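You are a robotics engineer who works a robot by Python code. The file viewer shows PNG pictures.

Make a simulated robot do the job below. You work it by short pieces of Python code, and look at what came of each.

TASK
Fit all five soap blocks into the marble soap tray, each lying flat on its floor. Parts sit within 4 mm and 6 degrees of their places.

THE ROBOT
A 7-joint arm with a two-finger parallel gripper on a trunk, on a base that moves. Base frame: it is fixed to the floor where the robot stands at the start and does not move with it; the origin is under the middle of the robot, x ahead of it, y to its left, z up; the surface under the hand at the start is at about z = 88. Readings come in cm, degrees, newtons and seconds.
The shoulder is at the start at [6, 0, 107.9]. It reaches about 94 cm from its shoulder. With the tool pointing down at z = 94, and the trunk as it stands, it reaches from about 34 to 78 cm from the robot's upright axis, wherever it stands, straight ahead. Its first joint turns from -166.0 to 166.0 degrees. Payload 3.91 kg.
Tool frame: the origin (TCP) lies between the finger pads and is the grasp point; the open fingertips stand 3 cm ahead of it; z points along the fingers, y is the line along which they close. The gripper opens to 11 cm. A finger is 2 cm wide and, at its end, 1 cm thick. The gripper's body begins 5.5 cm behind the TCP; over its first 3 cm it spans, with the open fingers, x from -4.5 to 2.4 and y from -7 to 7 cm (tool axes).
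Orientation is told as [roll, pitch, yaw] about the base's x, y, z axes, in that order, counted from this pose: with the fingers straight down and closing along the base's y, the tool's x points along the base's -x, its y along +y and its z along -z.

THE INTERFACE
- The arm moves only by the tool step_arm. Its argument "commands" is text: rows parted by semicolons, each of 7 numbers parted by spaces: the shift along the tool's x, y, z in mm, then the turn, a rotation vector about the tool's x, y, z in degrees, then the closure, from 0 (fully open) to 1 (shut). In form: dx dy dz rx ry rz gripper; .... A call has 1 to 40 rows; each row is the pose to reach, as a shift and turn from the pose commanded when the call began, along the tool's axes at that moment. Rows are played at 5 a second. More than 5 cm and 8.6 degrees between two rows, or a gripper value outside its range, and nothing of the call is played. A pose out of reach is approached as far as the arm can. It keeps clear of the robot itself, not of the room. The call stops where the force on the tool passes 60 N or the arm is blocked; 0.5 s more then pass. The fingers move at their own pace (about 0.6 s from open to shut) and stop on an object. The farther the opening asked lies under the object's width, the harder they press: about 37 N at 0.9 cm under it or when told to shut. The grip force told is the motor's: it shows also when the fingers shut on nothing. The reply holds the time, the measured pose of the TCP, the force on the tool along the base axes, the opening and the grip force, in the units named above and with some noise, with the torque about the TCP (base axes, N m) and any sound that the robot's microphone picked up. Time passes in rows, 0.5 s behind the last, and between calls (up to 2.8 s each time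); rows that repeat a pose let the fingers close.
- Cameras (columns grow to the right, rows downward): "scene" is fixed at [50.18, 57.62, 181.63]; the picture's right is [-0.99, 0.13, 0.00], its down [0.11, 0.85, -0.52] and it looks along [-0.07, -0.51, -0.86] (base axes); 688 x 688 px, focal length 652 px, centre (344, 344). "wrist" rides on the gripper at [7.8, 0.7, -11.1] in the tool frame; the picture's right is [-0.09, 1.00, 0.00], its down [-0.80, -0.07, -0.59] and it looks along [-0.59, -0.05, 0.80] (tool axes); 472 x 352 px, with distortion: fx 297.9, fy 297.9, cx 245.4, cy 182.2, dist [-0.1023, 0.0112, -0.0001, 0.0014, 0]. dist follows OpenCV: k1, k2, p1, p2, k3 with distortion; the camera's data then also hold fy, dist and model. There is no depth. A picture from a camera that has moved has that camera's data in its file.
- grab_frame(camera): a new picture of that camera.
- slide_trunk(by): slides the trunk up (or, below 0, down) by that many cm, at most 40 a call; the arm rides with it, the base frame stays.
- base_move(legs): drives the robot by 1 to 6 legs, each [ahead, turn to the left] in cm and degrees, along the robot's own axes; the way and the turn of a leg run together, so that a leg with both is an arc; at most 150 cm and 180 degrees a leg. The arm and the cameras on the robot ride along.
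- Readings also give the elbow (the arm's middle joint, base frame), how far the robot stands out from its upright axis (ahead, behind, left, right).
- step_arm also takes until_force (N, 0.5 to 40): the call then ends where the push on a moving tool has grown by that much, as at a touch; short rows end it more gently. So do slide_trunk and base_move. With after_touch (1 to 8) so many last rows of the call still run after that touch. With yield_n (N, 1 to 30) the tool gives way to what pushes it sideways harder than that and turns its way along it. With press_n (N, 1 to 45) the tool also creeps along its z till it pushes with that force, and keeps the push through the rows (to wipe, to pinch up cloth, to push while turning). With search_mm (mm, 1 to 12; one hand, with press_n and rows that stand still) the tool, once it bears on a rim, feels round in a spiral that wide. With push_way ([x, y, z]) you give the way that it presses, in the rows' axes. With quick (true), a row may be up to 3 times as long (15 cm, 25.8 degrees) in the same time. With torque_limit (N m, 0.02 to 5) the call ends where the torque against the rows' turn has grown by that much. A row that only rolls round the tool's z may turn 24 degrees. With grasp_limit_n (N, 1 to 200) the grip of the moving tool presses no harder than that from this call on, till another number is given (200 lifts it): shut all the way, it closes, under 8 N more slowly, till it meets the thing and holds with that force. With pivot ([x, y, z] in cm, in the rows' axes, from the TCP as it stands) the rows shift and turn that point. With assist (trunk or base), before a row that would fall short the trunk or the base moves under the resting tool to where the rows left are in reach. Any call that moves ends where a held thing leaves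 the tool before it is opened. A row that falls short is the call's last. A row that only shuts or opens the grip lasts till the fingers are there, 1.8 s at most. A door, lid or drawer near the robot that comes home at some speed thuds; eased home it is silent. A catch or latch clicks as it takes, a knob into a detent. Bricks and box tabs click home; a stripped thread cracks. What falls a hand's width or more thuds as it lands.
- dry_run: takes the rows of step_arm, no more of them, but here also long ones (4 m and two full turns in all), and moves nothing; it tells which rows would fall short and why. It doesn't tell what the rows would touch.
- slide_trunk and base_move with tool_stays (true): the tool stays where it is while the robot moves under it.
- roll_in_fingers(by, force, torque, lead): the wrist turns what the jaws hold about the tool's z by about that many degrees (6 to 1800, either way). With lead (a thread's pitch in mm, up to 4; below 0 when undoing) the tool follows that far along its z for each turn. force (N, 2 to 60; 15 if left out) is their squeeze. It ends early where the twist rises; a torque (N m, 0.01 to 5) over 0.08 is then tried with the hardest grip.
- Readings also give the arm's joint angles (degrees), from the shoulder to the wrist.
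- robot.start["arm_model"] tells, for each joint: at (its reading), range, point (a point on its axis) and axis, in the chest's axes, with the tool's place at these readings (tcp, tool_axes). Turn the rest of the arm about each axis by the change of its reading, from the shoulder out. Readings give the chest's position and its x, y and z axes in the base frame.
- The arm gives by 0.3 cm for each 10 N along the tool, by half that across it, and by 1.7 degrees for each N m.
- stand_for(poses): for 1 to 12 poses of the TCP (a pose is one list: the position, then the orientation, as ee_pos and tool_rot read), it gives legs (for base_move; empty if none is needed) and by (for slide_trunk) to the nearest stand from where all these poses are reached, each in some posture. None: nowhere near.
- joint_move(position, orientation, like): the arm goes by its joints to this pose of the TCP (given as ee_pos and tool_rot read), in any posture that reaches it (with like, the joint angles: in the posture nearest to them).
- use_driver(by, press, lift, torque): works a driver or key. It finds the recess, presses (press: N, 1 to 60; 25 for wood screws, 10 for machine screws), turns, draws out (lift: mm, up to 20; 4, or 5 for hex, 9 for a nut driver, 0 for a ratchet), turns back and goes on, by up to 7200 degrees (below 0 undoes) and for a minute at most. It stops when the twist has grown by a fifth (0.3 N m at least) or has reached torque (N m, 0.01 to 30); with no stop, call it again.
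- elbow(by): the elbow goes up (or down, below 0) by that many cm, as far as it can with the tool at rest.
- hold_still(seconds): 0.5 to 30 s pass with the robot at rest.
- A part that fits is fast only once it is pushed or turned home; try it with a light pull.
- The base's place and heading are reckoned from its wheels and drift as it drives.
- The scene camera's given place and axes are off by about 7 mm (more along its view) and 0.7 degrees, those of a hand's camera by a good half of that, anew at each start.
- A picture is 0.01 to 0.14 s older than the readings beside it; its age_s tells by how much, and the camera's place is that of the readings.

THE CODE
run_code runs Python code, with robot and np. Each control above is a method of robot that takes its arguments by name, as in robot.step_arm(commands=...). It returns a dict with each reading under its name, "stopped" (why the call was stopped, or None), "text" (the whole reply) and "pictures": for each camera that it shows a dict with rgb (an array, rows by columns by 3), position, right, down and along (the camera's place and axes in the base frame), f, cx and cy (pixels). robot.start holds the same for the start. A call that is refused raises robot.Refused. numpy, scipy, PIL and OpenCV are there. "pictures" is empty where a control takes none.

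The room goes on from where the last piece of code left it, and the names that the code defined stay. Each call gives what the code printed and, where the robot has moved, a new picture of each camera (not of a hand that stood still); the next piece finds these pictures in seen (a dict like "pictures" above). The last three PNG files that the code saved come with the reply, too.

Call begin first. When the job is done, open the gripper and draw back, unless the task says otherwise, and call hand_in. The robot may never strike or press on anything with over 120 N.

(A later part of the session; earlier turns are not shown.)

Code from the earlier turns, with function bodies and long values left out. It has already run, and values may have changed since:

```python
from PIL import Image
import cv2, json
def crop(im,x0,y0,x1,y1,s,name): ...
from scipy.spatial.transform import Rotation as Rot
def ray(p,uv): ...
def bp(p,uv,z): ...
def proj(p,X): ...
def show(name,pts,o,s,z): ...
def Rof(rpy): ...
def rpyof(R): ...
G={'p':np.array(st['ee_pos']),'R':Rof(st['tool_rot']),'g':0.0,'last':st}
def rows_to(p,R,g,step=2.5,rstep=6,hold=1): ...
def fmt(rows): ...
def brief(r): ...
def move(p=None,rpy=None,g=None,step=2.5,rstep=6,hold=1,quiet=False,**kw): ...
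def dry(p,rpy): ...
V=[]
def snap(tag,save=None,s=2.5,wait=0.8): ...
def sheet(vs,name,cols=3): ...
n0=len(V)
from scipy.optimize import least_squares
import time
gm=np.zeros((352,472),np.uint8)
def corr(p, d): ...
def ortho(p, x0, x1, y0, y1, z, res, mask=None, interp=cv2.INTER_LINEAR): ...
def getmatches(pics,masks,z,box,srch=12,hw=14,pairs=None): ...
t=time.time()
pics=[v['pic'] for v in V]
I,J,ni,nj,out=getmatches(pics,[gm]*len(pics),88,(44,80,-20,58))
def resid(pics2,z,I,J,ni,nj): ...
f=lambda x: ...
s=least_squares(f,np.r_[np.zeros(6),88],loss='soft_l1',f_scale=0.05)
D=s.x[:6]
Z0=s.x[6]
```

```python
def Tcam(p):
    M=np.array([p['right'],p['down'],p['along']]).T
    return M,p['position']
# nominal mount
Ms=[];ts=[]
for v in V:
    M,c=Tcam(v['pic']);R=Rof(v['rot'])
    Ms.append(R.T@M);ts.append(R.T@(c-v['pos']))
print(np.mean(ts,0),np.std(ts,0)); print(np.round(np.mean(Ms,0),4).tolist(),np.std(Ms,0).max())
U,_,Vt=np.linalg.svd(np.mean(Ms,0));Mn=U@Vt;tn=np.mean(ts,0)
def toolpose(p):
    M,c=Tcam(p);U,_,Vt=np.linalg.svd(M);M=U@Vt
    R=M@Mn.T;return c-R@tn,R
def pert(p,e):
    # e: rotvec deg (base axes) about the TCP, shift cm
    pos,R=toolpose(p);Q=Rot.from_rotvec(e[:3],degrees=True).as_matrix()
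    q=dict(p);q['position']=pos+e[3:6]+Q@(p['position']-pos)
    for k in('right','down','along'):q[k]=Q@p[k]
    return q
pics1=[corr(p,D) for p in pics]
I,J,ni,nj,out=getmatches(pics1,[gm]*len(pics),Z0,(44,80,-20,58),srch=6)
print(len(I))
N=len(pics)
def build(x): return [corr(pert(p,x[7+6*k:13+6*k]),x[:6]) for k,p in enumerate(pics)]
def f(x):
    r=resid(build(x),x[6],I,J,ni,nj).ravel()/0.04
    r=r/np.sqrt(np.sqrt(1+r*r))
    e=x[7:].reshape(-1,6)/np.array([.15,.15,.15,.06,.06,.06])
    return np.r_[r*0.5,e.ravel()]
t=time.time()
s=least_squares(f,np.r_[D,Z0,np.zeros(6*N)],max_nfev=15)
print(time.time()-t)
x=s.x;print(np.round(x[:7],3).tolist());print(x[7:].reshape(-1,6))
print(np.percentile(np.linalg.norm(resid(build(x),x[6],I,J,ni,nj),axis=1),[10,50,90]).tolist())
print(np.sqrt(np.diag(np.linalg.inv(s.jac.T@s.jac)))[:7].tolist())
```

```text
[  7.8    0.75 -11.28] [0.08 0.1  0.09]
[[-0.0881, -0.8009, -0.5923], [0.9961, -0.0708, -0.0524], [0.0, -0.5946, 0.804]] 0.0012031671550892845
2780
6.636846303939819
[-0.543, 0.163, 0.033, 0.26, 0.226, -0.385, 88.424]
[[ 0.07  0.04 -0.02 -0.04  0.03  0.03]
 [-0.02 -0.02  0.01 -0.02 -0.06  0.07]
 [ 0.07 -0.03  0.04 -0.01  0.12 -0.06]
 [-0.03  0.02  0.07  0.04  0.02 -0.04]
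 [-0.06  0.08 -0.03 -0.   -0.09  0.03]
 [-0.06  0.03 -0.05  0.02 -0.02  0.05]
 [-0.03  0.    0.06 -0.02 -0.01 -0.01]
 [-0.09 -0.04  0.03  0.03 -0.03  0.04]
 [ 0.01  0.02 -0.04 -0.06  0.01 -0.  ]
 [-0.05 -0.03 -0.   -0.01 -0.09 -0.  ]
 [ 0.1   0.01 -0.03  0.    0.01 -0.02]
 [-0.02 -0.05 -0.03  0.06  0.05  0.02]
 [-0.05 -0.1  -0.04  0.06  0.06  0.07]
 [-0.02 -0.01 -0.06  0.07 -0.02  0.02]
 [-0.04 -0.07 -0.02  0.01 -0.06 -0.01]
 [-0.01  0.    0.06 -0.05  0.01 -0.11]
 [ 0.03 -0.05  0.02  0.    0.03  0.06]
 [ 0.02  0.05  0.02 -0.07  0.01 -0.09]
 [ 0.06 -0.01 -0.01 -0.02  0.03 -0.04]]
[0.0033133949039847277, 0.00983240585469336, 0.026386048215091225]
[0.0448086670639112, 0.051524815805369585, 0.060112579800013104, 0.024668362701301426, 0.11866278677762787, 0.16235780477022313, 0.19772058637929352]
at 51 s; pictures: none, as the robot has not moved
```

```python
XB=x.copy()
for i in range(6):
    h=robot.hold_still(seconds=0.5);p=robot.grab_frame(camera='wrist')['pictures']['wrist']
    pos,R=toolpose(p)
    print(h['ee_pos'],h['tool_rot'],pos,rpyof(R),h['chest position'],h['joint angles'])
E=x[7:].reshape(-1,6)
for k,v in enumerate(V):
    pos,R=toolpose(v['pic']);print(v['tag'],pos+E[k,3:]-v['pos'],pos+E[k,3:]-v['cp'],E[k,3:])
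crop(V[1]['pic']['rgb'],90,100,170,200,9,'a.png');crop(V[1]['pic']['rgb'],325,90,405,190,9,'b.png')
```

```text
[58.82, 3.0, 101.92] [0.0, -0.1, -89.7] [ 59.01   2.99 101.94] [ -0.05  -0.1  -89.72] [0.01, -0.03, 107.95] [-16.4, 30.6, -18.1, 95.0, 10.8, 56.2, 84.4]
[58.82, 3.0, 101.92] [0.0, -0.1, -89.7] [ 59.01   2.99 101.94] [ -0.05  -0.1  -89.73] [0.01, -0.03, 107.95] [-16.4, 30.6, -18.1, 95.0, 10.8, 56.2, 84.4]
[58.82, 3.0, 101.92] [0.0, -0.1, -89.7] [ 59.01   2.99 101.94] [ -0.05  -0.1  -89.73] [0.01, -0.03, 107.95] [-16.4, 30.6, -18.1, 95.0, 10.8, 56.2, 84.4]
[58.82, 3.0, 101.92] [0.0, -0.1, -89.7] [ 59.01   2.99 101.94] [ -0.04  -0.1  -89.72] [0.01, -0.03, 107.95] [-16.4, 30.6, -18.1, 95.0, 10.8, 56.2, 84.4]
[58.82, 3.0, 101.92] [0.0, -0.1, -89.7] [ 59.01   2.99 101.94] [ -0.04  -0.1  -89.72] [0.01, -0.03, 107.95] [-16.4, 30.6, -18.1, 95.0, 10.8, 56.2, 84.4]
[58.82, 3.0, 101.92] [0.0, -0.1, -89.7] [ 59.01   2.99 101.94] [ -0.05  -0.1  -89.72] [0.01, -0.03, 107.95] [-16.4, 30.6, -18.1, 95.0, 10.8, 56.2, 84.4]
tray0 [ 0.04 -0.01 -0.03] [-0.11 -0.04 -0.12] [-0.04  0.03  0.03]
tray1 [-0.02  0.13 -0.06] [-0.08  0.05  0.  ] [-0.02 -0.06  0.07]
tray2 [-0.04 -0.03 -0.04] [-0.04 -0.13 -0.09] [-0.01  0.12 -0.06]
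tray3 [0.15 0.04 0.05] [-0.05 -0.13 -0.07] [ 0.04  0.02 -0.04]
tray4 [ 0.18 -0.04  0.09] [ 0.06 -0.05 -0.08] [-0.   -0.09  0.03]
tray5 [-0.03 -0.09  0.11] [ 0.    0.01 -0.11] [ 0.02 -0.02  0.05]
tray6 [ 0.11  0.01 -0.08] [ 0.07 -0.04 -0.1 ] [-0.02 -0.01 -0.01]
tray7 [ 0.03  0.23 -0.08] [ 0.06  0.14 -0.15] [ 0.03 -0.03  0.04]
blk0 [ 0.04  0.05 -0.07] [ 0.14  0.15 -0.12] [-0.06  0.01 -0.  ]
blk1 [ 0.1   0.02 -0.06] [-0.06 -0.01  0.07] [-0.01 -0.09 -0.  ]
blk2 [ 0.04  0.05 -0.03] [ 0.06 -0.17  0.11] [ 0.    0.01 -0.02]
blk3 [0.03 0.01 0.07] [ 0.07  0.07 -0.03] [0.06 0.05 0.02]
blk4 [ 0.02 -0.    0.03] [ 0.15  0.08 -0.18] [0.06 0.06 0.07]
blk5 [ 0.19 -0.    0.08] [ 0.1  -0.13 -0.23] [ 0.07 -0.02  0.02]
blk6 [ 0.09 -0.07 -0.04] [ 0.14 -0.35 -0.06] [ 0.01 -0.06 -0.01]
blk7 [0.   0.03 0.12] [ 0.06 -0.32  0.1 ] [-0.05  0.01 -0.11]
blk8 [ 0.03  0.01 -0.01] [ 0.05 -0.08 -0.12] [0.   0.03 0.06]
blk9 [ 0.    0.04 -0.02] [-0.01 -0.   -0.12] [-0.07  0.01 -0.09]
blk10 [ 0.17  0.02 -0.02] [-0.01  0.02 -0.1 ] [-0.02  0.03 -0.04]
at 54 s; pictures: scene, wrist, a.png, b.png
```

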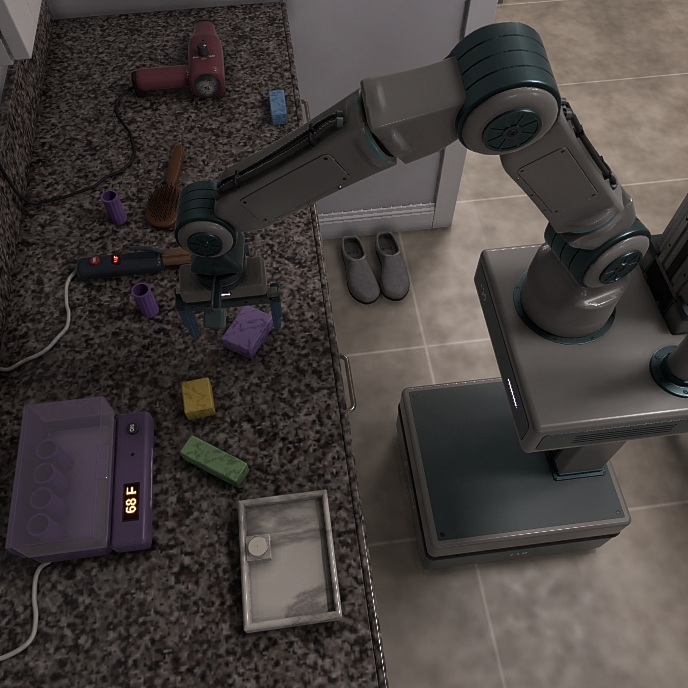

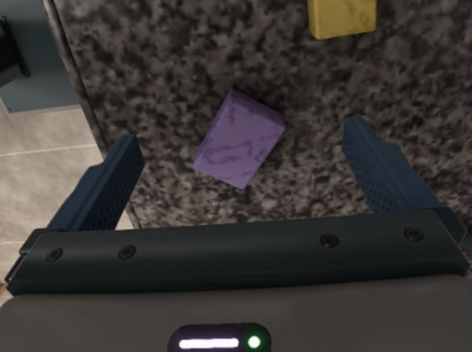

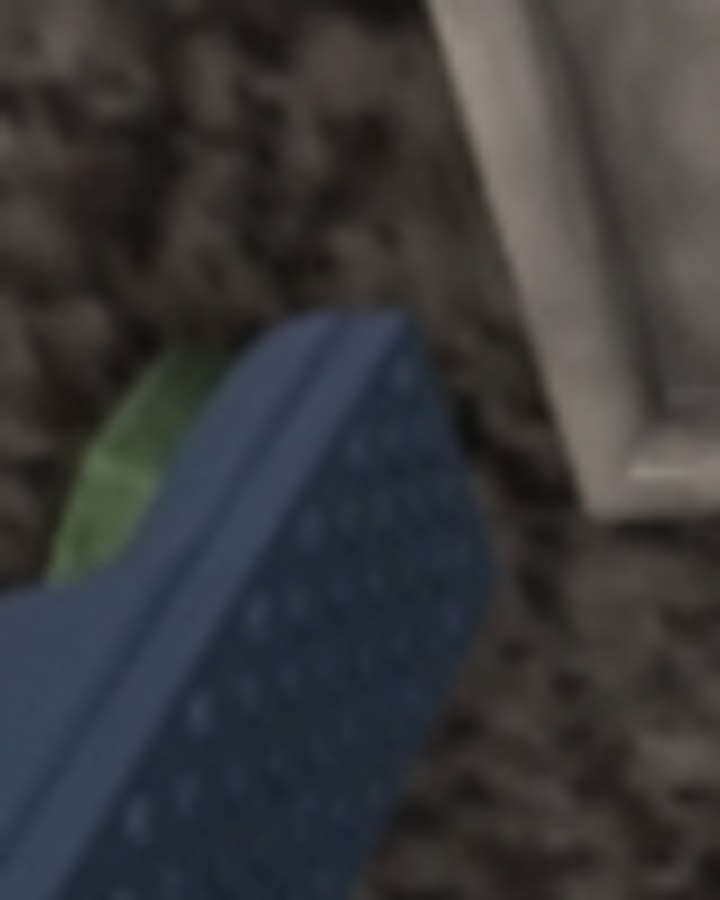

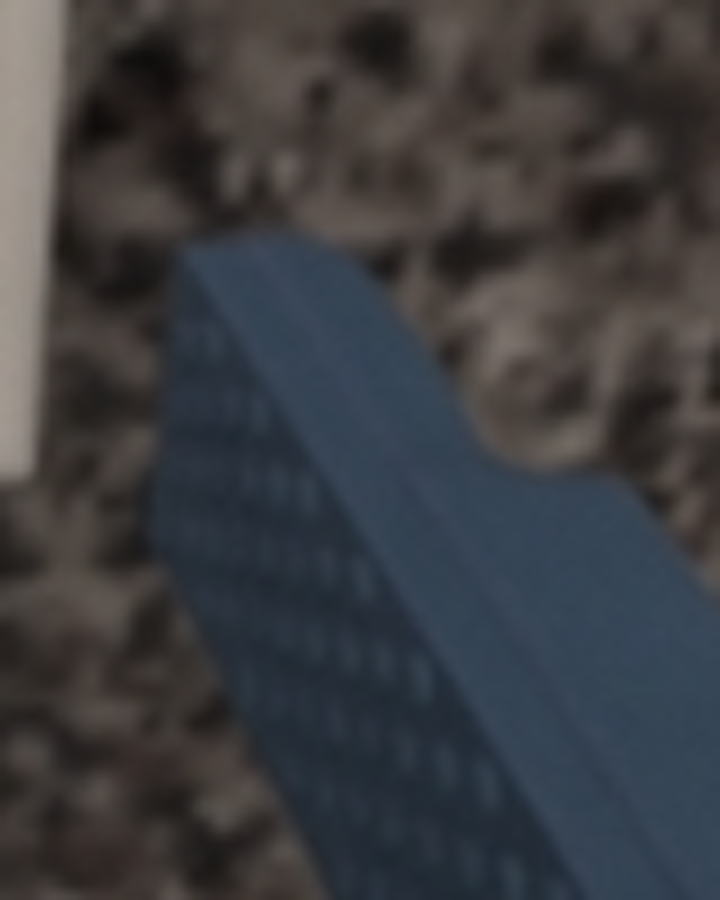

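```python
D=XB[:6].copy();Z0=XB[6]
def toolcam(D):
    p=dict(V[0]['pic']);p['position']=tn.copy();p['right'],p['down'],p['along']=Mn.T
    return corr(p,D)
FP=np.array([(1,-5.485,3),(-1,-5.485,3),(1,5.485,3),(-1,5.485,3)])
FO=np.array([(134.9,134.3),(144.8,164),(344.6,117.3),(341.4,149)])
print(proj(toolcam(np.zeros(6)),FP));print(proj(toolcam(D),FP));print(toolcam(D)['position'])
tc=toolcam(D)
for o,y in zip(FO,FP[:,1]):
    d=ray(tc,o)[0];print(tc['position']+d*(y-tc['position'][1])/d[1])
CP=build(XB)
def grid(im,x0,y0,res,step=1,col=(0,255,255)):
    im=im.copy()
    for xx in np.arange(np.ceil(x0),x0+im.shape[0]*res,step):
        r=int(round((xx-x0)/res));cv2.line(im,(0,r),(10,r),col,1);cv2.putText(im,'%d'%xx,(12,r+4),0,0.35,col,1)
    for yy in np.arange(np.ceil(y0),y0+im.shape[1]*res,step):
        c=int(round((yy-y0)/res));cv2.line(im,(c,0),(c,10),col,1);cv2.putText(im,'%d'%yy,(c-7,22),0,0.35,col,1)
    return im
ims=[grid(ortho(CP[k],47,64,25,47,90.2,0.033)[0],47,25,0.033) for k in (0,2,4,8)]
Image.fromarray(np.vstack([np.hstack(ims[:2]),np.hstack(ims[2:])])).save('a.png')
```

```text
[[141.54 133.97]
 [151.34 164.83]
 [347.56 117.21]
 [343.78 150.3 ]]
[[138.32 128.25]
 [148.11 158.64]
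 [339.49 111.58]
 [336.24 144.17]]
[  7.82   1.02 -11.72]
[ 0.98 -5.48  2.34]
[-0.94 -5.49  2.33]
[1.11 5.49 2.05]
[-0.71  5.49  1.98]
at 54 s; pictures: a.png
```

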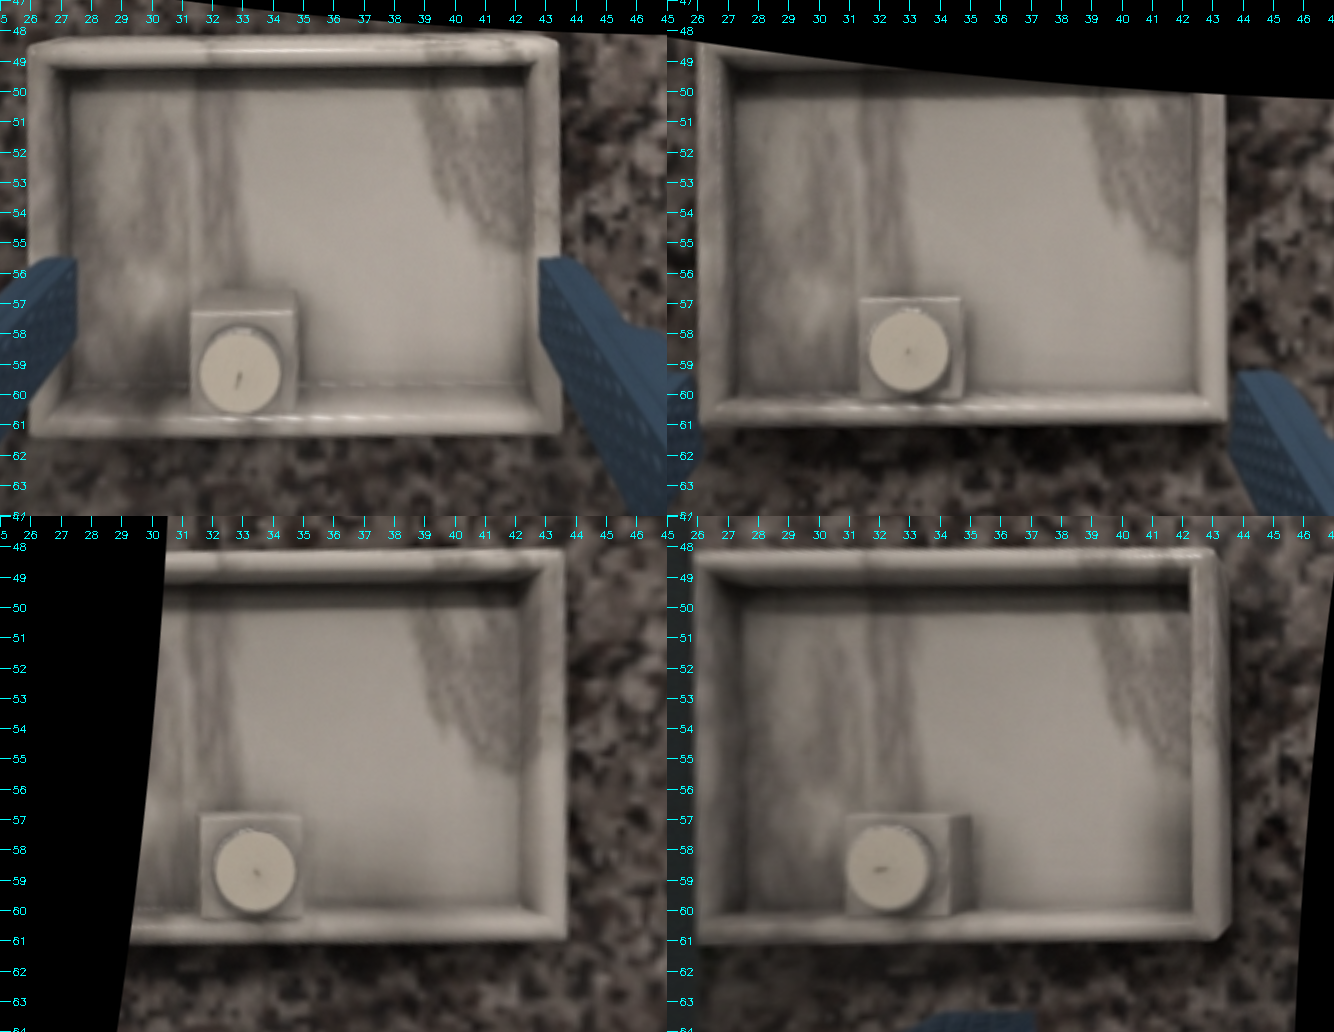

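```python
n1=len(V)
move([55,-5,106],[0,0,-45],rstep=8,quiet=True)
dry([49.5,-58,92],[0,0,-90]);dry([49.5,-58,92],[0,0,0]);dry([49.5,-56,101],[0,0,-90])
for i,(p,o) in enumerate([([51,-28,101],[0,0,-75]),([50,-32,100],[0,0,15]),([49,-43,103],[0,0,0]),([48,-57,100],[0,0,0]),([48.5,-56,100],[0,0,-50]),([49,-55,100],[0,0,-90])]):
    move(p,o,rstep=8,quiet=True); snap('pb%d'%(i))
sheet(V[n1:],'a.png')
```

```text
every row is in reach
every row is in reach
every row is in reach
pb0 [ 50.96 -28.09 100.82] [  0.1   0.1 -75. ] err [-0.04 -0.09 -0.18]
pb1 [ 49.88 -31.86  99.85] [ 0.1 -0.2 14.8] err [-0.12  0.14 -0.15]
pb2 [ 48.67 -42.92 102.93] [ 0.1 -0.1  0.2] err [-0.33  0.08 -0.07]
pb3 [ 47.78 -56.86  99.97] [ 0.1 -0.1  0.2] err [-0.22  0.14 -0.03]
pb4 [ 48.42 -55.96  99.89] [ -0.1   0.  -50. ] err [-0.08  0.04 -0.11]
pb5 [ 48.86 -55.03  99.98] [  0.   -0.1 -90.1] err [-0.14 -0.03 -0.02]
at 73 s; pictures: scene, wrist, a.png
```

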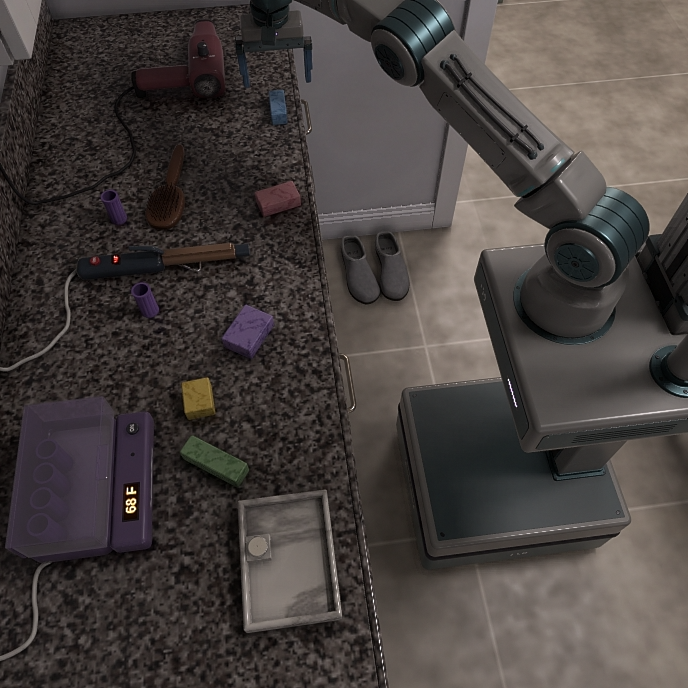

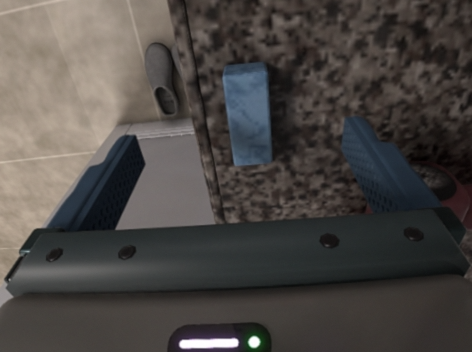

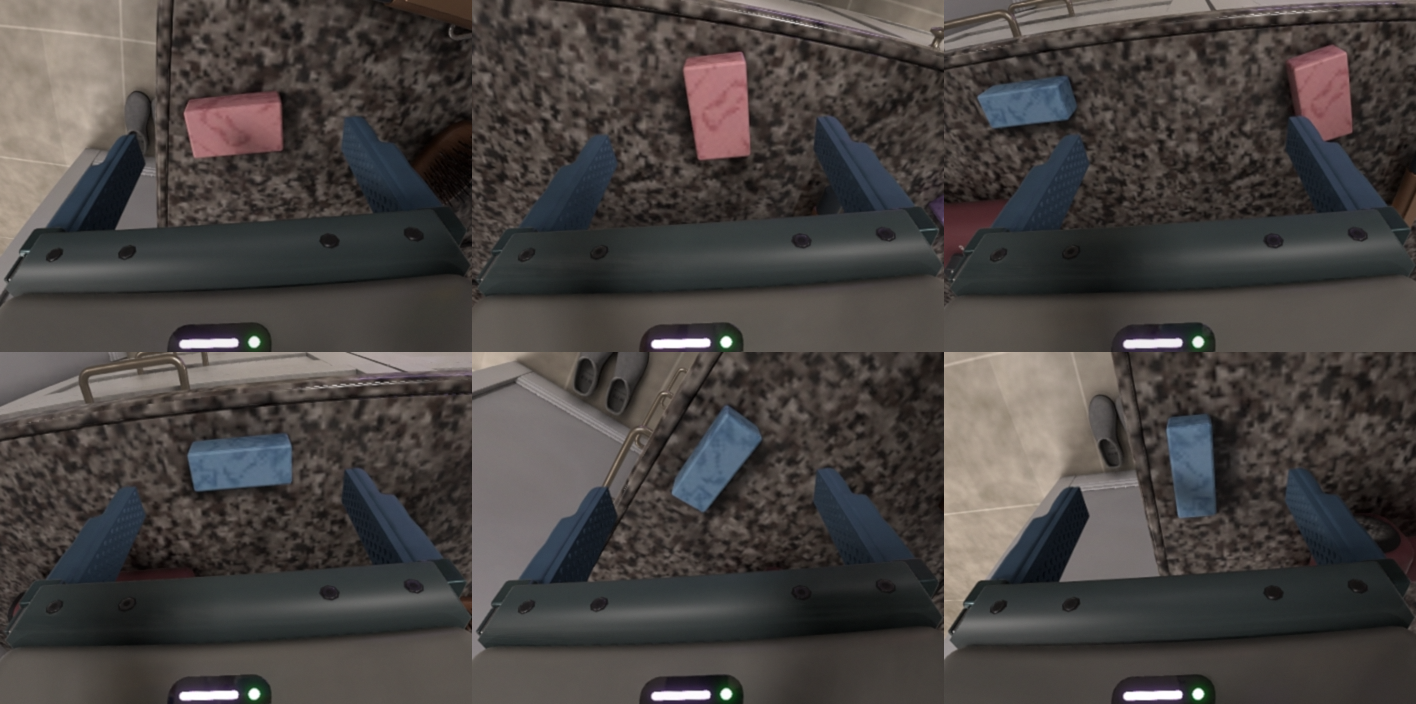

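```python
from scipy.ndimage import map_coordinates
def localBA(pics,box,fixed=[],z=None):
    z=Z0 if z is None else z
    N=len(pics)
    p1=[corr(p,D) for p in pics]+list(fixed)
    I,J,ni,nj,out=getmatches(p1,[gm]*len(p1),z,box,srch=6,pairs=lambda i,j:i<N)
    def build(x): return [corr(pert(p,x[6*k:6+6*k]),D) for k,p in enumerate(pics)]+list(fixed)
    def f(x):
        r=resid(build(x),z,I,J,ni,nj).ravel()/0.04
        r=r/np.sqrt(np.sqrt(1+r*r))
        e=x.reshape(-1,6)/np.array([.1,.1,.1,.06,.06,.06])
        return np.r_[r*0.5,e.ravel()]
    s=least_squares(f,np.zeros(6*N),max_nfev=15)
    print('BA',len(I),np.round(np.percentile(np.linalg.norm(resid(build(s.x),z,I,J,ni,nj),axis=1),[50,90]),3),s.x.reshape(-1,6))
    return build(s.x)[:N],s.x.reshape(-1,6)
CP2,_=localBA([v['pic'] for v in V[n1:]],(44,66,-72,-14))
COL={'green':(85,115,70),'yellow':(150,120,45),'purple':(105,72,125),'pink':(175,105,110),'blue':(75,105,140)}
def corners(b,zb):
    cx,cy,a,L,W,H=b;a=np.radians(a);u=np.array([np.cos(a),np.sin(a),0]);v=np.array([-np.sin(a),np.cos(a),0])
    c=np.array([cx,cy,zb]);q=[(1,1),(-1,1),(-1,-1),(1,-1)]
    B=np.array([c+u*i*L/2+v*j*W/2 for i,j in q]);return np.vstack([B,B+[0,0,H]])
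FACES=[(4,5,6,7),(3,2,1,0),(0,1,5,4),(1,2,6,5),(2,3,7,6),(3,0,4,7)]
def edges(C,cam):
    cnt={}
    for F in FACES:
        n=np.cross(C[F[1]]-C[F[0]],C[F[2]]-C[F[1]])
        if n@(cam-C[F[0]])>0:
            for k in range(4):
                e=tuple(sorted((F[k],F[(k+1)%4])));cnt[e]=cnt.get(e,0)+1
    return [e for e in cnt if cnt[e]==1],[e for e in cnt if cnt[e]==2]
def chroma(rgb,name):
    f=rgb.astype(float);g=np.array([1.12,1.0,0.95]);g/=np.linalg.norm(g)
    c=np.array(COL[name],float);c-=g*(c@g);c/=np.linalg.norm(c)
    return f@c
def findedges(p,C,name,mask,rng=4,only=None,ch=None):
    ch=chroma(p['rgb'],name) if ch is None else ch;obs=[]
    sil,_=edges(C,p['position']);cen=proj(p,C.mean(0))[0]
    if (C.mean(0)-p['position'])@p['along']/np.linalg.norm(C.mean(0)-p['position'])<0.7: return obs
    for e in sil:
        if only is not None and not only(e): continue
        a,b=proj(p,C[list(e)]);ln=np.linalg.norm(b-a)
        if ln<9: continue
        t=(b-a)/ln;n=np.array([t[1],-t[0]])
        if n@(a-cen)<0:n=-n
        for s in np.linspace(4/ln,1-4/ln,max(1,int((ln-8)/2.5))):
            q=proj(p,C[e[0]]*(1-s)+C[e[1]]*s)[0]
            ds=np.arange(-rng-2,rng+2.01,0.25);pts=q+ds[:,None]*n
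            if pts.min()<1 or pts[:,0].max()>470 or pts[:,1].max()>350: continue
            if not mask[pts[:,1].astype(int),pts[:,0].astype(int)].all(): continue
            pr=np.mean([map_coordinates(ch,(pts+k*t)[:,::-1].T,order=1) for k in(-1,0,1)],0)
            gr=-(pr[8:]-pr[:-8]);k=gr.argmax()
            if gr[k]<5 or k<2 or k>len(gr)-3: continue
            lo=max(0,k-3);w=np.clip(gr[lo:k+4]-0.6*gr[k],0,None);d=(w*ds[4:-4][lo:k+4]).sum()/w.sum()
            obs.append((e[0],e[1],s,*(q+d*n),*n))
    return obs
def fitbox(name,b,cams,zb=None,free=range(6),masks=None,rngs=(8,5,3,2),only=None,verbose=True):
    zb=Z0 if zb is None else zb;b=np.array(b,float);free=list(free)
    for rng in rngs:
        O=[np.array(findedges(p,corners(b,zb),name,gm if masks is None else masks[k],rng,only)) for k,p in enumerate(cams)]
        def f(x):
            bb=b.copy();bb[free]=x;C=corners(bb,zb);r=[]
            for p,o in zip(cams,O):
                if len(o)==0: continue
                X=C[o[:,0].astype(int)]*(1-o[:,2:3])+C[o[:,1].astype(int)]*o[:,2:3]
                r.append(((proj(p,X)-o[:,3:5])*o[:,5:7]).sum(1))
            return np.concatenate(r)
        s=least_squares(f,b[free],loss='soft_l1',f_scale=0.4);b[free]=s.x
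    if verbose: print(name,b,'n',len(s.fun),'med',round(float(np.median(abs(s.fun))),2))
    return b
def overlay(p,Cs,s=4,roi=None,pad=18,col=(0,255,255)):
    if roi is None:
        uv=proj(p,np.vstack(Cs));c=(uv.min(0)+uv.max(0))/2;roi=(int(c[0]-65),int(c[1]-65),130,130)
    x0,y0,w,h=roi
    M=np.array([[s,0,-x0*s+(s-1)/2],[0,s,-y0*s+(s-1)/2]],float)
    im=cv2.warpAffine(p['rgb'],M,(int(w*s),int(h*s)),flags=cv2.INTER_CUBIC)
    for C in Cs:
        a,bb=edges(C,p['position'])
        for e in a+bb:
            for t0,t1 in((0,.15),(.45,.55),(.85,1)):
                q=proj(p,[C[e[0]]*(1-t)+C[e[1]]*t for t in(t0,t1)]);q=(q-[x0,y0]+.5)*s-.5
                cv2.line(im,tuple((q[0]*16).astype(int).tolist()),tuple((q[1]*16).astype(int).tolist()),col,1,cv2.LINE_AA,4)
    return im
B={}
B['green']=fitbox('green',[64.3,19.4,145.5,9.6,3,2.8],[CP[k] for k in(9,11,13)])
B['yellow']=fitbox('yellow',[66.7,8.6,95,5.3,4.1,2.8],[CP[k] for k in(10,12,13,14)])
B['purple']=fitbox('purple',[58.2,-2.8,55,7.4,5.3,2.8],[CP[k] for k in(15,16,17,18)])
B['pink']=fitbox('pink',[51,-32,15,7.4,4.1,2.8],CP2[:2])
B['blue']=fitbox('blue',[49,-58,89,7.6,3.1,2.8],CP2[2:])
L=[('green',CP[9]),('green',CP[13]),('yellow',CP[10]),('yellow',CP[12]),('purple',CP[15]),('purple',CP[17]),('pink',CP2[0]),('pink',CP2[1]),('blue',CP2[3]),('blue',CP2[5]),('blue',CP2[4]),('green',CP[11])]
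ims=[overlay(p,[corners(B[n],Z0)],3) for n,p in L]
Image.fromarray(np.vstack([np.hstack(ims[i:i+4]) for i in(0,4,8)])).save('a.png')
```

```text
BA 411 [0.01 0.02] [[-0.03 -0.03  0.02  0.05 -0.05  0.02]
 [ 0.01  0.04 -0.07 -0.07  0.01 -0.04]
 [-0.01 -0.01  0.06  0.02 -0.03  0.07]
 [ 0.04  0.02  0.06 -0.04  0.08  0.01]
 [ 0.02 -0.04 -0.    0.05  0.02 -0.03]
 [-0.05 -0.02 -0.05 -0.01 -0.03  0.03]]
green [ 64.17  19.6  145.38   9.67   3.07   2.74] n 291 med 0.19
yellow [66.48  9.03 96.22  5.3   4.15  2.71] n 319 med 0.21
purple [58.2  -2.35 56.41  7.52  5.3   2.69] n 439 med 0.23
pink [ 51.16 -31.26  15.92   7.52   4.26   2.71] n 204 med 0.31
blue [ 49.32 -57.05  90.43   7.5    3.09   2.68] n 363 med 0.21
at 73 s; pictures: a.png
```

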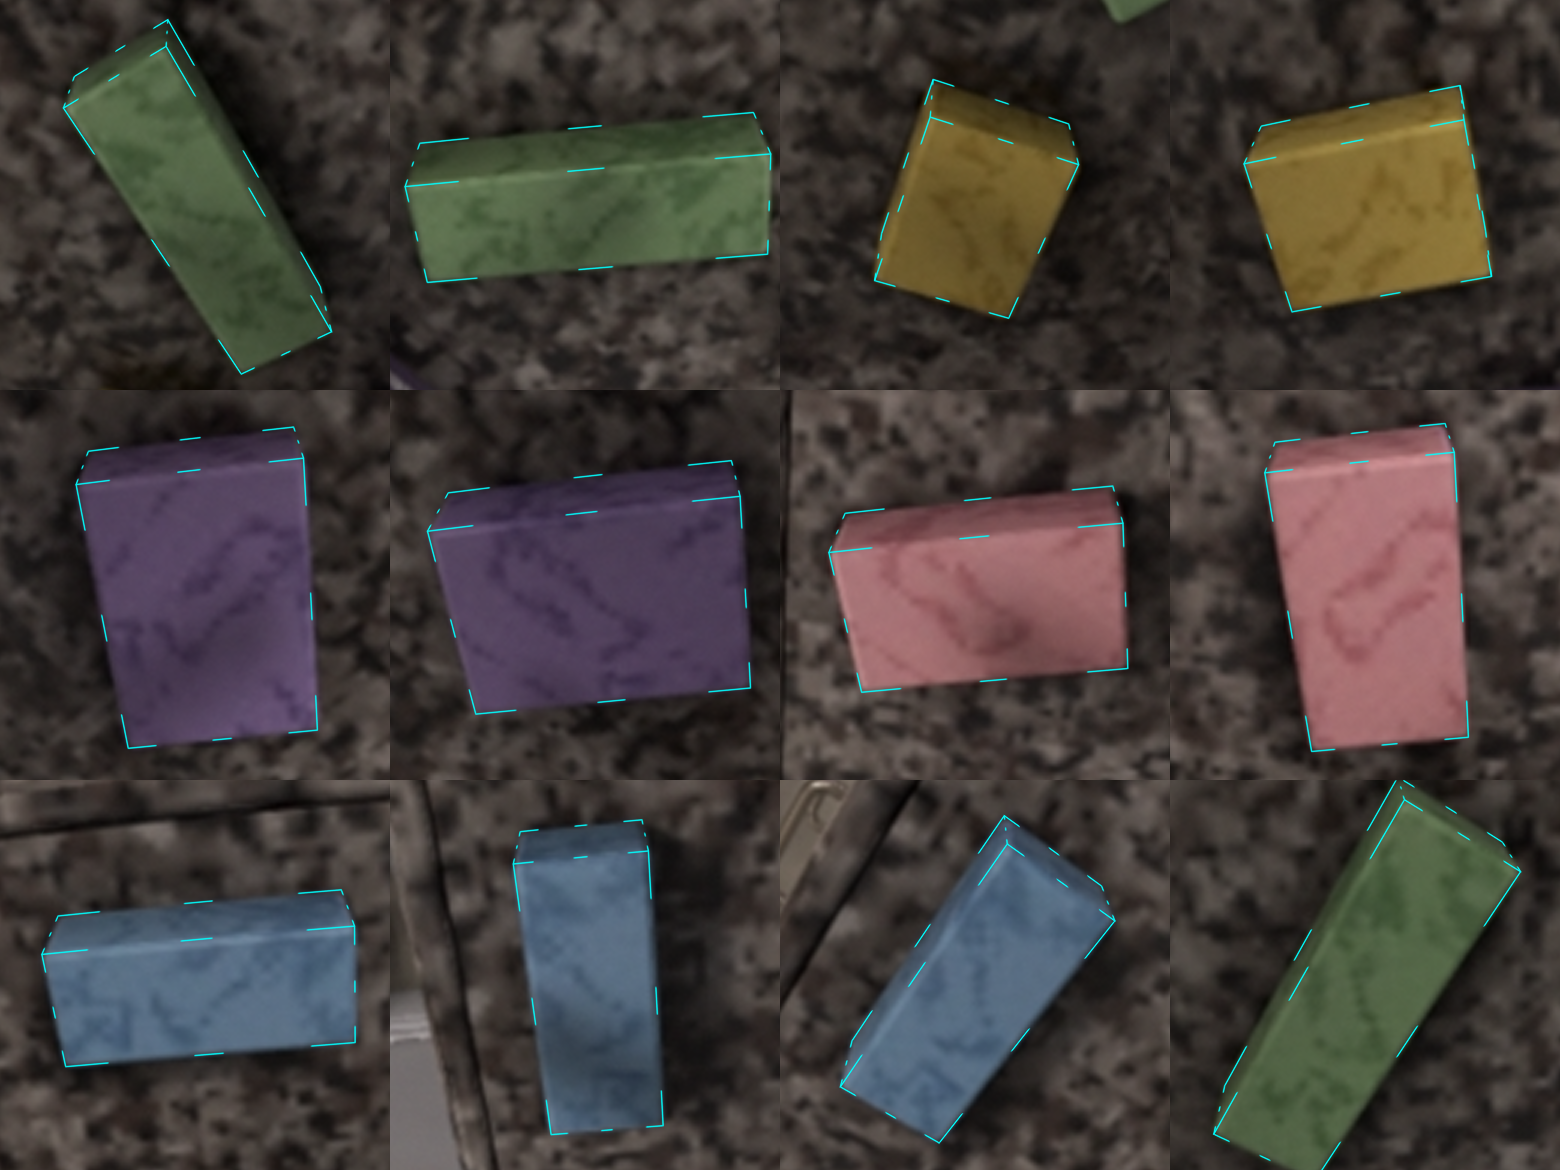

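```python
def consist(z,box,views,sig=8):
    A=[];Mk=[]
    for k in views:
        im,m=ortho(CP[k],*box,z,0.04,gm)
        if m.mean()<0.99: continue
        g=np.log(im.astype(np.float32).mean(2)+1);g=cv2.GaussianBlur(g,(0,0),1.5)-cv2.GaussianBlur(g,(0,0),sig)
        g=g-g.mean();A.append(g/np.linalg.norm(g))
    A=np.array(A).reshape(len(A),-1);Cc=A@A.T;n=len(A)
    return (Cc.sum()-n)/(n*n-n),n
for z in np.arange(88.4,89.6,0.1): print(round(z,2),consist(z,(51,56,30.8,34),range(9)),consist(z,(51,55.5,38.3,41.3),range(9)))
for z in np.arange(90.2,92.2,0.1): print(round(z,2),consist(z,(56.5,59.9,31.2,35.2),range(9)))
```

```text
88.4 (np.float32(0.14853811), 8) (np.float32(0.18414623), 7)
88.5 (np.float32(0.16711354), 8) (np.float32(0.21046798), 7)
88.6 (np.float32(0.14739834), 9) (np.float32(0.24367931), 7)
88.7 (np.float32(0.17748454), 9) (np.float32(0.28594747), 7)
88.8 (np.float32(0.21840972), 9) (np.float32(0.33957472), 7)
88.9 (np.float32(0.2713196), 9) (np.float32(0.4045593), 7)
89.0 (np.float32(0.3376573), 9) (np.float32(0.48173395), 7)
89.1 (np.float32(0.4157204), 9) (np.float32(0.56957954), 7)
89.2 (np.float32(0.50346756), 9) (np.float32(0.66627586), 7)
89.3 (np.float32(0.5948055), 9) (np.float32(0.7688306), 7)
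89.4 (np.float32(0.68003494), 9) (np.float32(0.86713266), 7)
89.5 (np.float32(0.7456424), 9) (np.float32(0.944832), 7)
90.2 (np.float32(0.25207165), 9)
90.3 (np.float32(0.2776693), 9)
90.4 (np.float32(0.3110424), 9)
90.5 (np.float32(0.35428688), 9)
90.6 (np.float32(0.40861055), 9)
90.7 (np.float32(0.470732), 9)
90.8 (np.float32(0.5342253), 9)
90.9 (np.float32(0.59402364), 9)
91.0 (np.float32(0.64621395), 9)
91.1 (np.float32(0.68884045), 9)
91.2 (np.float32(0.7183457), 9)
91.3 (np.float32(0.7261745), 9)
91.4 (np.float32(0.6980929), 9)
91.5 (np.float32(0.63405216), 9)
91.6 (np.float32(0.5492084), 9)
91.7 (np.float32(0.4503985), 9)
91.8 (np.float32(0.36409077), 9)
91.9 (np.float32(0.2963315), 9)
92.0 (np.float32(0.24058273), 9)
92.1 (np.float32(0.1947623), 9)
at 73 s; pictures: none, as the robot has not moved
```

```python
for z in np.arange(89.4,90.0,0.05): print(round(z,2),consist(z,(51,56,30.8,34),range(9)),consist(z,(51,55.5,38.3,41.3),range(9)))
ims=[grid(ortho(CP[k],47,63,25,45,89.62,0.03,interp=cv2.INTER_CUBIC)[0],47,25,0.03) for k in (0,4,8,7)]
im=np.vstack([np.hstack(ims[:2]),np.hstack(ims[2:])])
Image.fromarray(np.clip((im.astype(float)-30)*1.6,0,255).astype(np.uint8)).save('a.png')
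```

```text
89.4 (np.float32(0.68003494), 9) (np.float32(0.86713266), 7)
89.45 (np.float32(0.7158668), 9) (np.float32(0.90957206), 7)
89.5 (np.float32(0.7456424), 9) (np.float32(0.944832), 7)
89.55 (np.float32(0.76825607), 9) (np.float32(0.9713312), 7)
89.6 (np.float32(0.78269726), 9) (np.float32(0.98730344), 7)
89.65 (np.float32(0.78807724), 9) (np.float32(0.99178106), 7)
89.7 (np.float32(0.7844054), 9) (np.float32(0.98470485), 7)
89.75 (np.float32(0.77157634), 9) (np.float32(0.9664828), 7)
89.8 (np.float32(0.75000167), 9) (np.float32(0.93801737), 7)
89.85 (np.float32(0.7209159), 9) (np.float32(0.9010214), 7)
89.9 (np.float32(0.6849525), 9) (np.float32(0.8573979), 7)
89.95 (np.float32(0.6442175), 9) (np.float32(0.80927294), 7)
at 73 s; pictures: a.png
```

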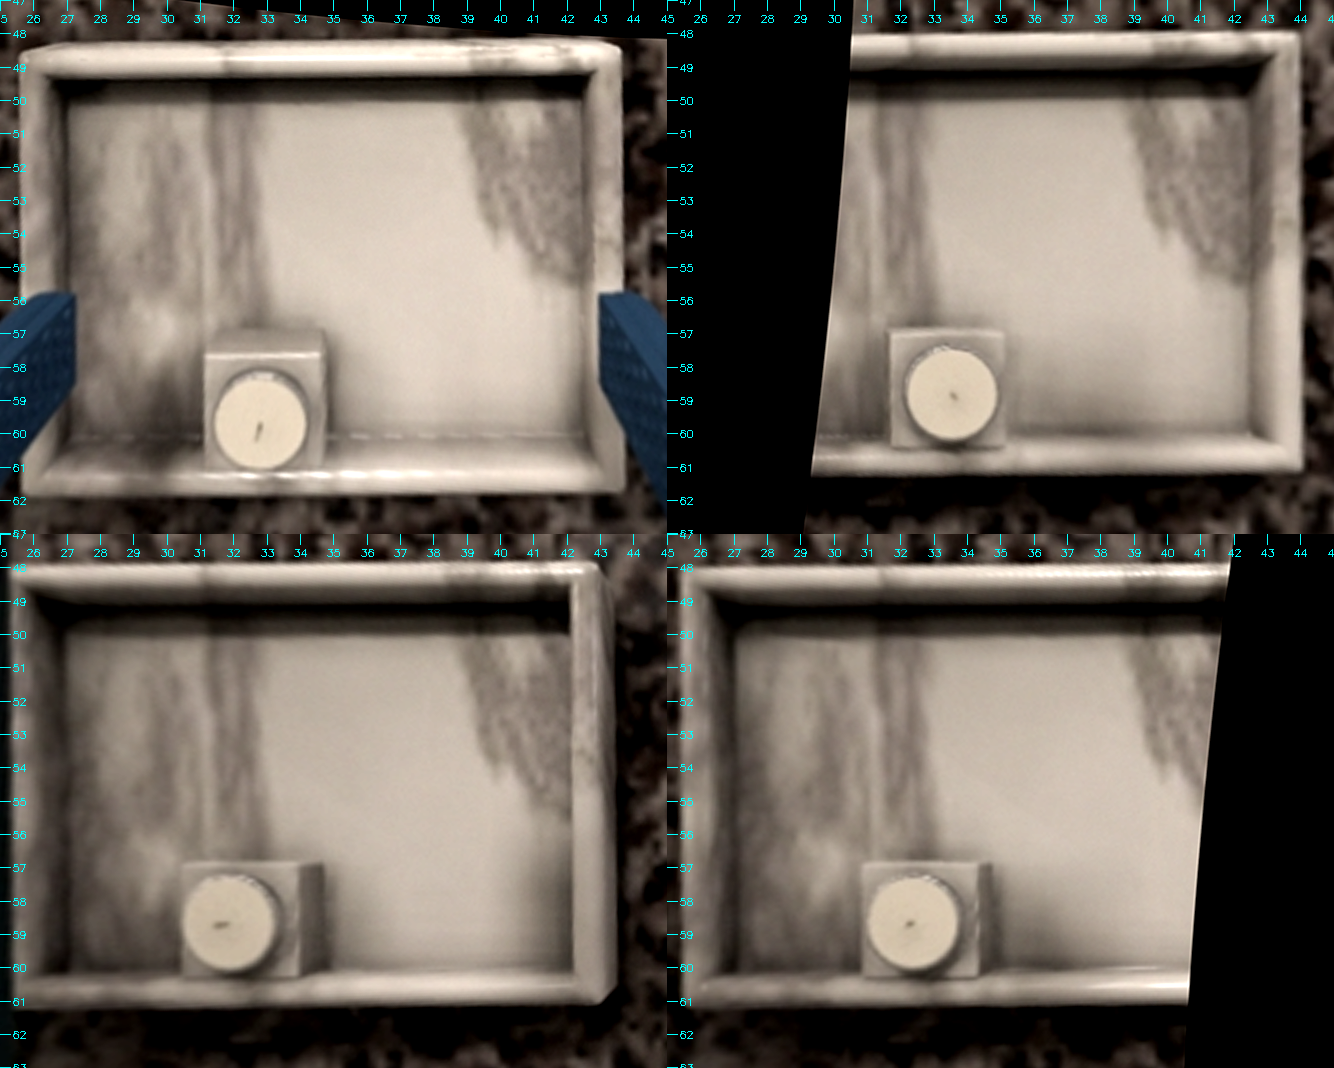

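```python
ZF=89.64
def strips(kind,pos,segs,views,z=ZF,half=1.6,res=0.008):
    out=[]
    for k in views:
        for a,b in segs:
            if kind=='x':
                im,m=ortho(CP[k],pos-half,pos+half,a,b,z,res,gm,cv2.INTER_CUBIC);pr=im.mean((1,2));ok=m.mean()>.9
            else:
                im,m=ortho(CP[k],a,b,pos-half,pos+half,z,res,gm,cv2.INTER_CUBIC);pr=im.mean((0,2));ok=m.mean()>.9
            if ok: out.append((k,a,pr[:400]))
    return out
def plot(out,pos,half=1.6,H=330):
    im=np.full((H,800,3),255,np.uint8)
    for t in np.arange(np.ceil((pos-half)*5)/5,pos+half,0.2):
        c=int(round((t-pos+half)/0.004));cv2.line(im,(c,0),(c,H),(220,220,220),1);cv2.putText(im,'%.1f'%t,(c-15,H-5),0,0.38,(0,0,0),1)
    cols=[(255,0,0),(0,160,0),(0,0,255),(200,0,200),(0,170,170),(200,140,0),(0,0,0),(120,120,120),(255,120,120)]
    for i,(k,a,pr) in enumerate(out):
        pts=np.c_[np.arange(len(pr))*2,H-10-pr*1.5].astype(np.int32);cv2.polylines(im,[pts],False,cols[k%9],1,cv2.LINE_AA)
        cv2.putText(im,str(k),(10+k*15,15),0,0.5,cols[k%9],1)
    return im
ims=[plot(strips('x',49.1,[(34,38)],range(9)),49.1),plot(strips('x',60.1,[(37,41)],range(9)),60.1),plot(strips('y',27.05,[(51,55)],range(9)),27.05),plot(strips('y',42.45,[(55.8,58.5)],range(9))+strips('y',42.45,[(50.5,54.5)],[0,8]),42.45),
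plot(strips('x',56.8,[(32.3,33.8)],range(9)),56.8),plot(strips('y',34.75,[(57.3,58.2)],range(9)),34.75)]
Image.fromarray(np.vstack([np.hstack(ims[i:i+2]) for i in(0,2,4)])).save('a.png')
for k in range(9):print(k,CP[k]['position'])
# outer silhouette lines -> yaw
for k in range(9):
    for kind,pos,rg,sg in(('x',48.0,(28,41),1),('x',61.3,(28,41),-1),('y',25.8,(50.5,59),1),('y',43.7,(50.5,59),-1)):
        res=0.02;pts=[]
        for a in np.arange(rg[0],rg[1],0.5):
            im,m=ortho(CP[k],*((pos-1,pos+1,a,a+.5) if kind=='x' else (a,a+.5,pos-1,pos+1)),ZF,res,gm,cv2.INTER_CUBIC)
            if m.mean()<1: continue
            pr=im.mean((1,2)) if kind=='x' else im.mean((0,2));g=np.gradient(pr)*sg;j=g.argmax();w=np.clip(g-0.6*g[j],0,None);w[abs(np.arange(len(g))-j)>6]=0
            pts.append((a+.25,pos-1+res*(w*np.arange(len(g))).sum()/w.sum()))
        if len(pts)>12:
            pts=np.array(pts);c0=pts[:,0]-(34.75 if kind=='x' else 54.6)
            s=least_squares(lambda q:q[0]+q[1]*c0-pts[:,1],[np.median(pts[:,1]),0],loss='cauchy',f_scale=0.02)
            print(k,kind,'%.3f yaw %.2f rms %.3f'%(s.x[0],np.degrees(s.x[1])*(-1 if kind=='x' else 1),np.median(abs(s.fun))))
```

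```text
0 [ 46.08  36.47 109.61]
1 [ 46.1   36.57 115.73]
2 [ 56.6   36.4  115.59]
3 [ 48.68  31.06 113.64]
4 [ 53.99  28.15 114.65]
5 [ 47.17  36.03 114.6 ]
6 [ 50.24  41.22 114.61]
7 [ 56.1   42.96 114.57]
8 [ 56.21  47.97 112.59]
0 x 61.806 yaw 0.51 rms 0.009
1 x 61.579 yaw 0.50 rms 0.007
1 y 25.765 yaw 0.29 rms 0.008
1 y 43.577 yaw 0.33 rms 0.008
2 x 61.099 yaw 0.65 rms 0.010
2 y 25.770 yaw 0.31 rms 0.007
2 y 43.585 yaw 0.30 rms 0.008
3 x 61.515 yaw 0.56 rms 0.008
3 y 43.885 yaw 0.56 rms 0.007
4 x 47.995 yaw 0.52 rms 0.010
4 x 61.249 yaw 0.39 rms 0.013
4 y 44.009 yaw 0.27 rms 0.010
5 x 61.557 yaw 0.58 rms 0.008
5 y 25.769 yaw 0.32 rms 0.006
5 y 43.619 yaw 0.37 rms 0.005
6 x 48.208 yaw 0.41 rms 0.003
6 x 61.425 yaw 0.76 rms 0.007
6 y 25.497 yaw 0.41 rms 0.007
7 x 47.923 yaw 0.36 rms 0.005
7 x 61.140 yaw 0.31 rms 0.013
7 y 25.421 yaw 0.30 rms 0.010
8 x 47.866 yaw 0.35 rms 0.005
8 x 61.160 yaw 0.53 rms 0.012
8 y 43.470 yaw 0.43 rms 0.005
at 73 s; pictures: a.png
```

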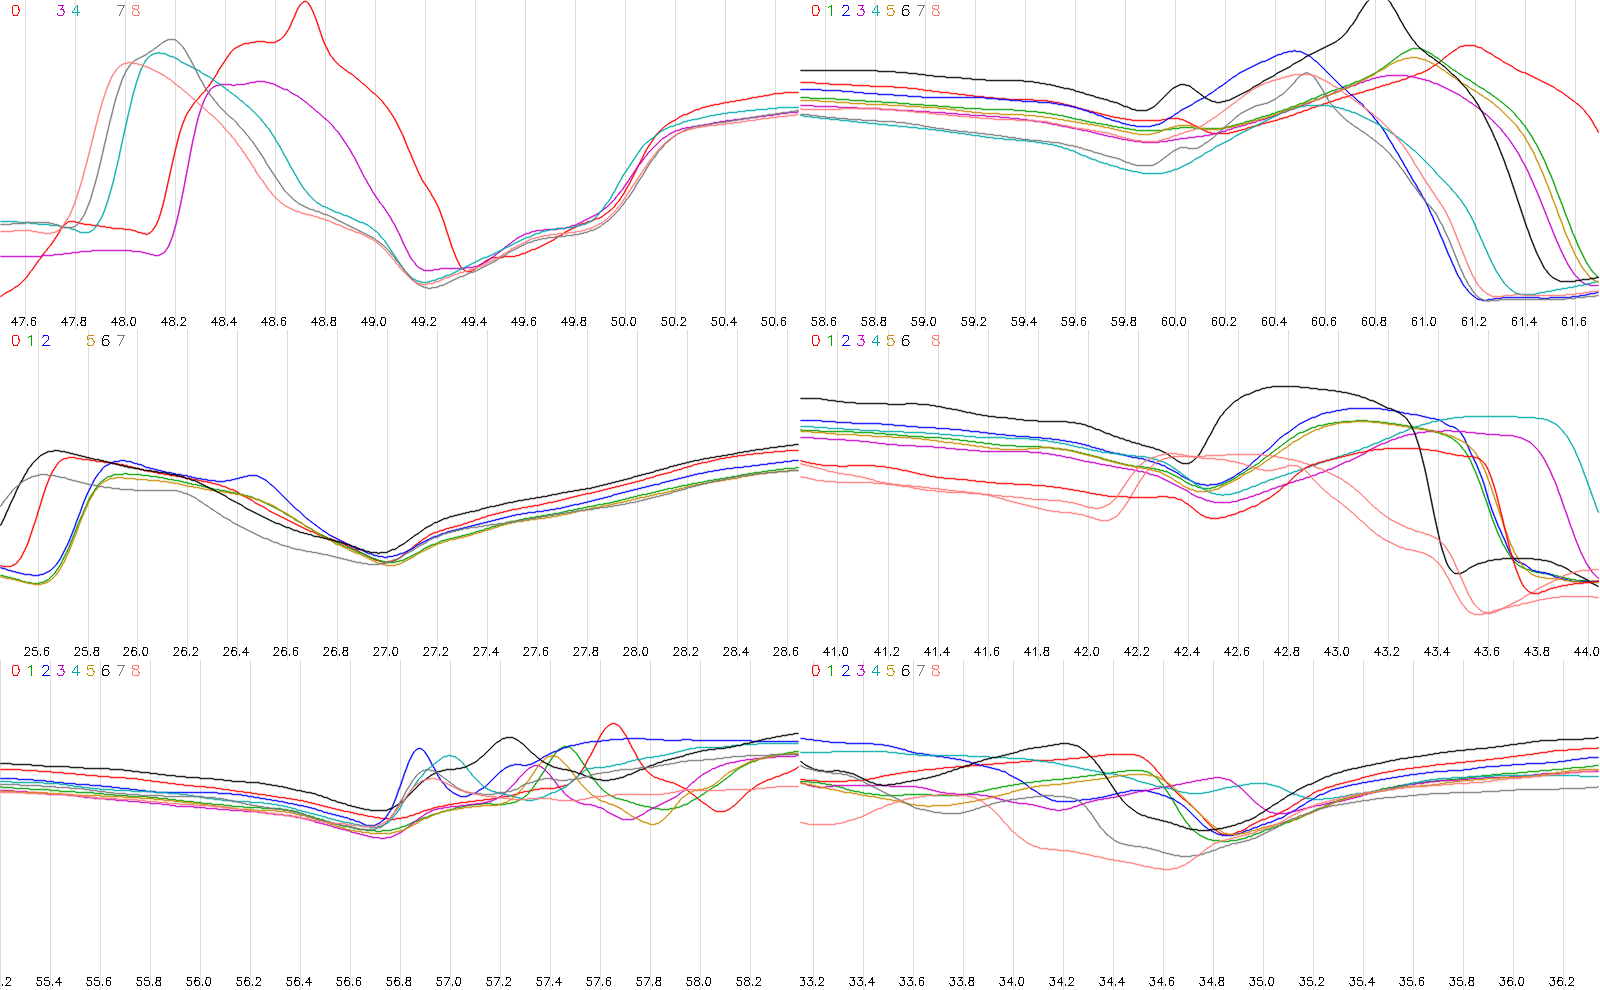

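```python
sz={'green':(3,9),'yellow':(4,5),'purple':(5,7),'pink':(4,7),'blue':(3,7)}
sols=[]
def rec(g,left,pl):
    if not left: sols.append(pl);return
    i,j=np.argwhere(~g)[0]
    for n in left:
        for a,b in(sz[n],sz[n][::-1]):
            if i+a<=10 and j+b<=14 and not g[i:i+a,j:j+b].any():
                h=g.copy();h[i:i+a,j:j+b]=True;rec(h,[m for m in left if m!=n],pl+[(n,int(i),int(j),a,b)])
g=np.zeros((10,14),bool);g[7:,4:7]=True;rec(g,list(sz),[])
for s_ in sols:print(s_)
TR=np.array([54.59,34.745,0.42])
def t2w(u,v):
    a=np.radians(TR[2]);u=u-5.5;v=v-7.7
    return TR[:2]+[u*np.cos(a)-v*np.sin(a),u*np.sin(a)+v*np.cos(a)]
def w2t(xy):
    a=np.radians(TR[2]);d=np.array(xy[:2])-TR[:2]
    return np.array([d[0]*np.cos(a)+d[1]*np.sin(a)+5.5,-d[0]*np.sin(a)+d[1]*np.cos(a)+7.7])
TC=toolcam(D)
def fingermask(gap,grow=4):
    m=np.zeros((352,472),np.uint8)
    for sg in(-1,1):
        for (z0,z1,th) in((2.2,-1.0,1.05),(-0.2,-6.5,1.9)):
            P=np.array([(x,sg*(gap/2+t),z) for x in(-1.05,1.1) for t in(0,th) for z in(z0,z1)])
            cv2.fillConvexPoly(m,cv2.convexHull(proj(TC,P).round().astype(np.int32)),1)
    cv2.fillPoly(m,[np.array([(0,229),(440,207),(471,205),(471,351),(0,351)])],1)
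    m=cv2.dilate(m,np.ones((2*grow+1,2*grow+1),np.uint8))
    return (1-m).astype(np.uint8)
REF=CP+CP2
def locate(v,extra=None,verbose=True):
    p=v['pic'];p1=corr(p,D);pos,R=toolpose(p)
    mk=fingermask(v['gap'])
    if extra is not None: mk=mk&extra
    refs=[q for q in REF if np.linalg.norm(q['position'][:2]-pos[:2])<26]
    box=(44,min(80,pos[0]+22),pos[1]-22,pos[1]+22)
    I,J,ni,nj,out=getmatches([p1]+refs,[mk]+[gm]*len(refs),Z0,box,srch=5,pairs=lambda i,j:i==0)
    n=ni;tgt=out[:,4:6]
    def rr(x):
        q=corr(pert(p,x),D);M,c=Tcam(q);d=n@M.T
        return c[:2]+d[:,:2]*((Z0-c[2])/d[:,2])[:,None]-tgt
    def f(x):
        r=rr(x).ravel()/0.03;r=r/np.sqrt(1+r*r)**0.8
        return np.r_[r*0.5,x/np.array([.08,.08,.08,.1,.1,.1])]
    s=least_squares(f,np.zeros(6))
    q=pert(p,s.x);v['cam']=corr(q,D);v['P'],v['R']=toolpose(q)
    if verbose: print('loc n',len(I),'res %.3f'%np.median(np.linalg.norm(rr(s.x),axis=1)),'e',s.x,'P',v['P'],'rpy',rpyof(v['R']))
    return v
move([49,-40,106],[0,0,-45],rstep=8,quiet=True)
move([53,12,104],[0,0,0],rstep=8,quiet=True,step=3)
move([53,13,93.5],quiet=True)
v=locate(snap('touch0'))
im=v['pic']['rgb'].copy();im[fingermask(v['gap'],0)==0,0]+=60
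crop(im,0,0,472,352,2,'a.png')
```

```text
[('green', 0, 0, 3, 9), ('purple', 0, 9, 7, 5), ('pink', 3, 0, 7, 4), ('yellow', 3, 4, 4, 5), ('blue', 7, 7, 3, 7)]
touch0 [53.04 12.92 93.62] [ 0.2  0.  -0.2] err [ 0.04 -0.08  0.12]
loc n 245 res 0.010 e [-0.02  0.    0.02  0.04  0.08 -0.01] P [53.06 12.87 93.62] rpy [ 0.24  0.03 -0.24]
at 81 s; pictures: scene, wrist, a.png
```

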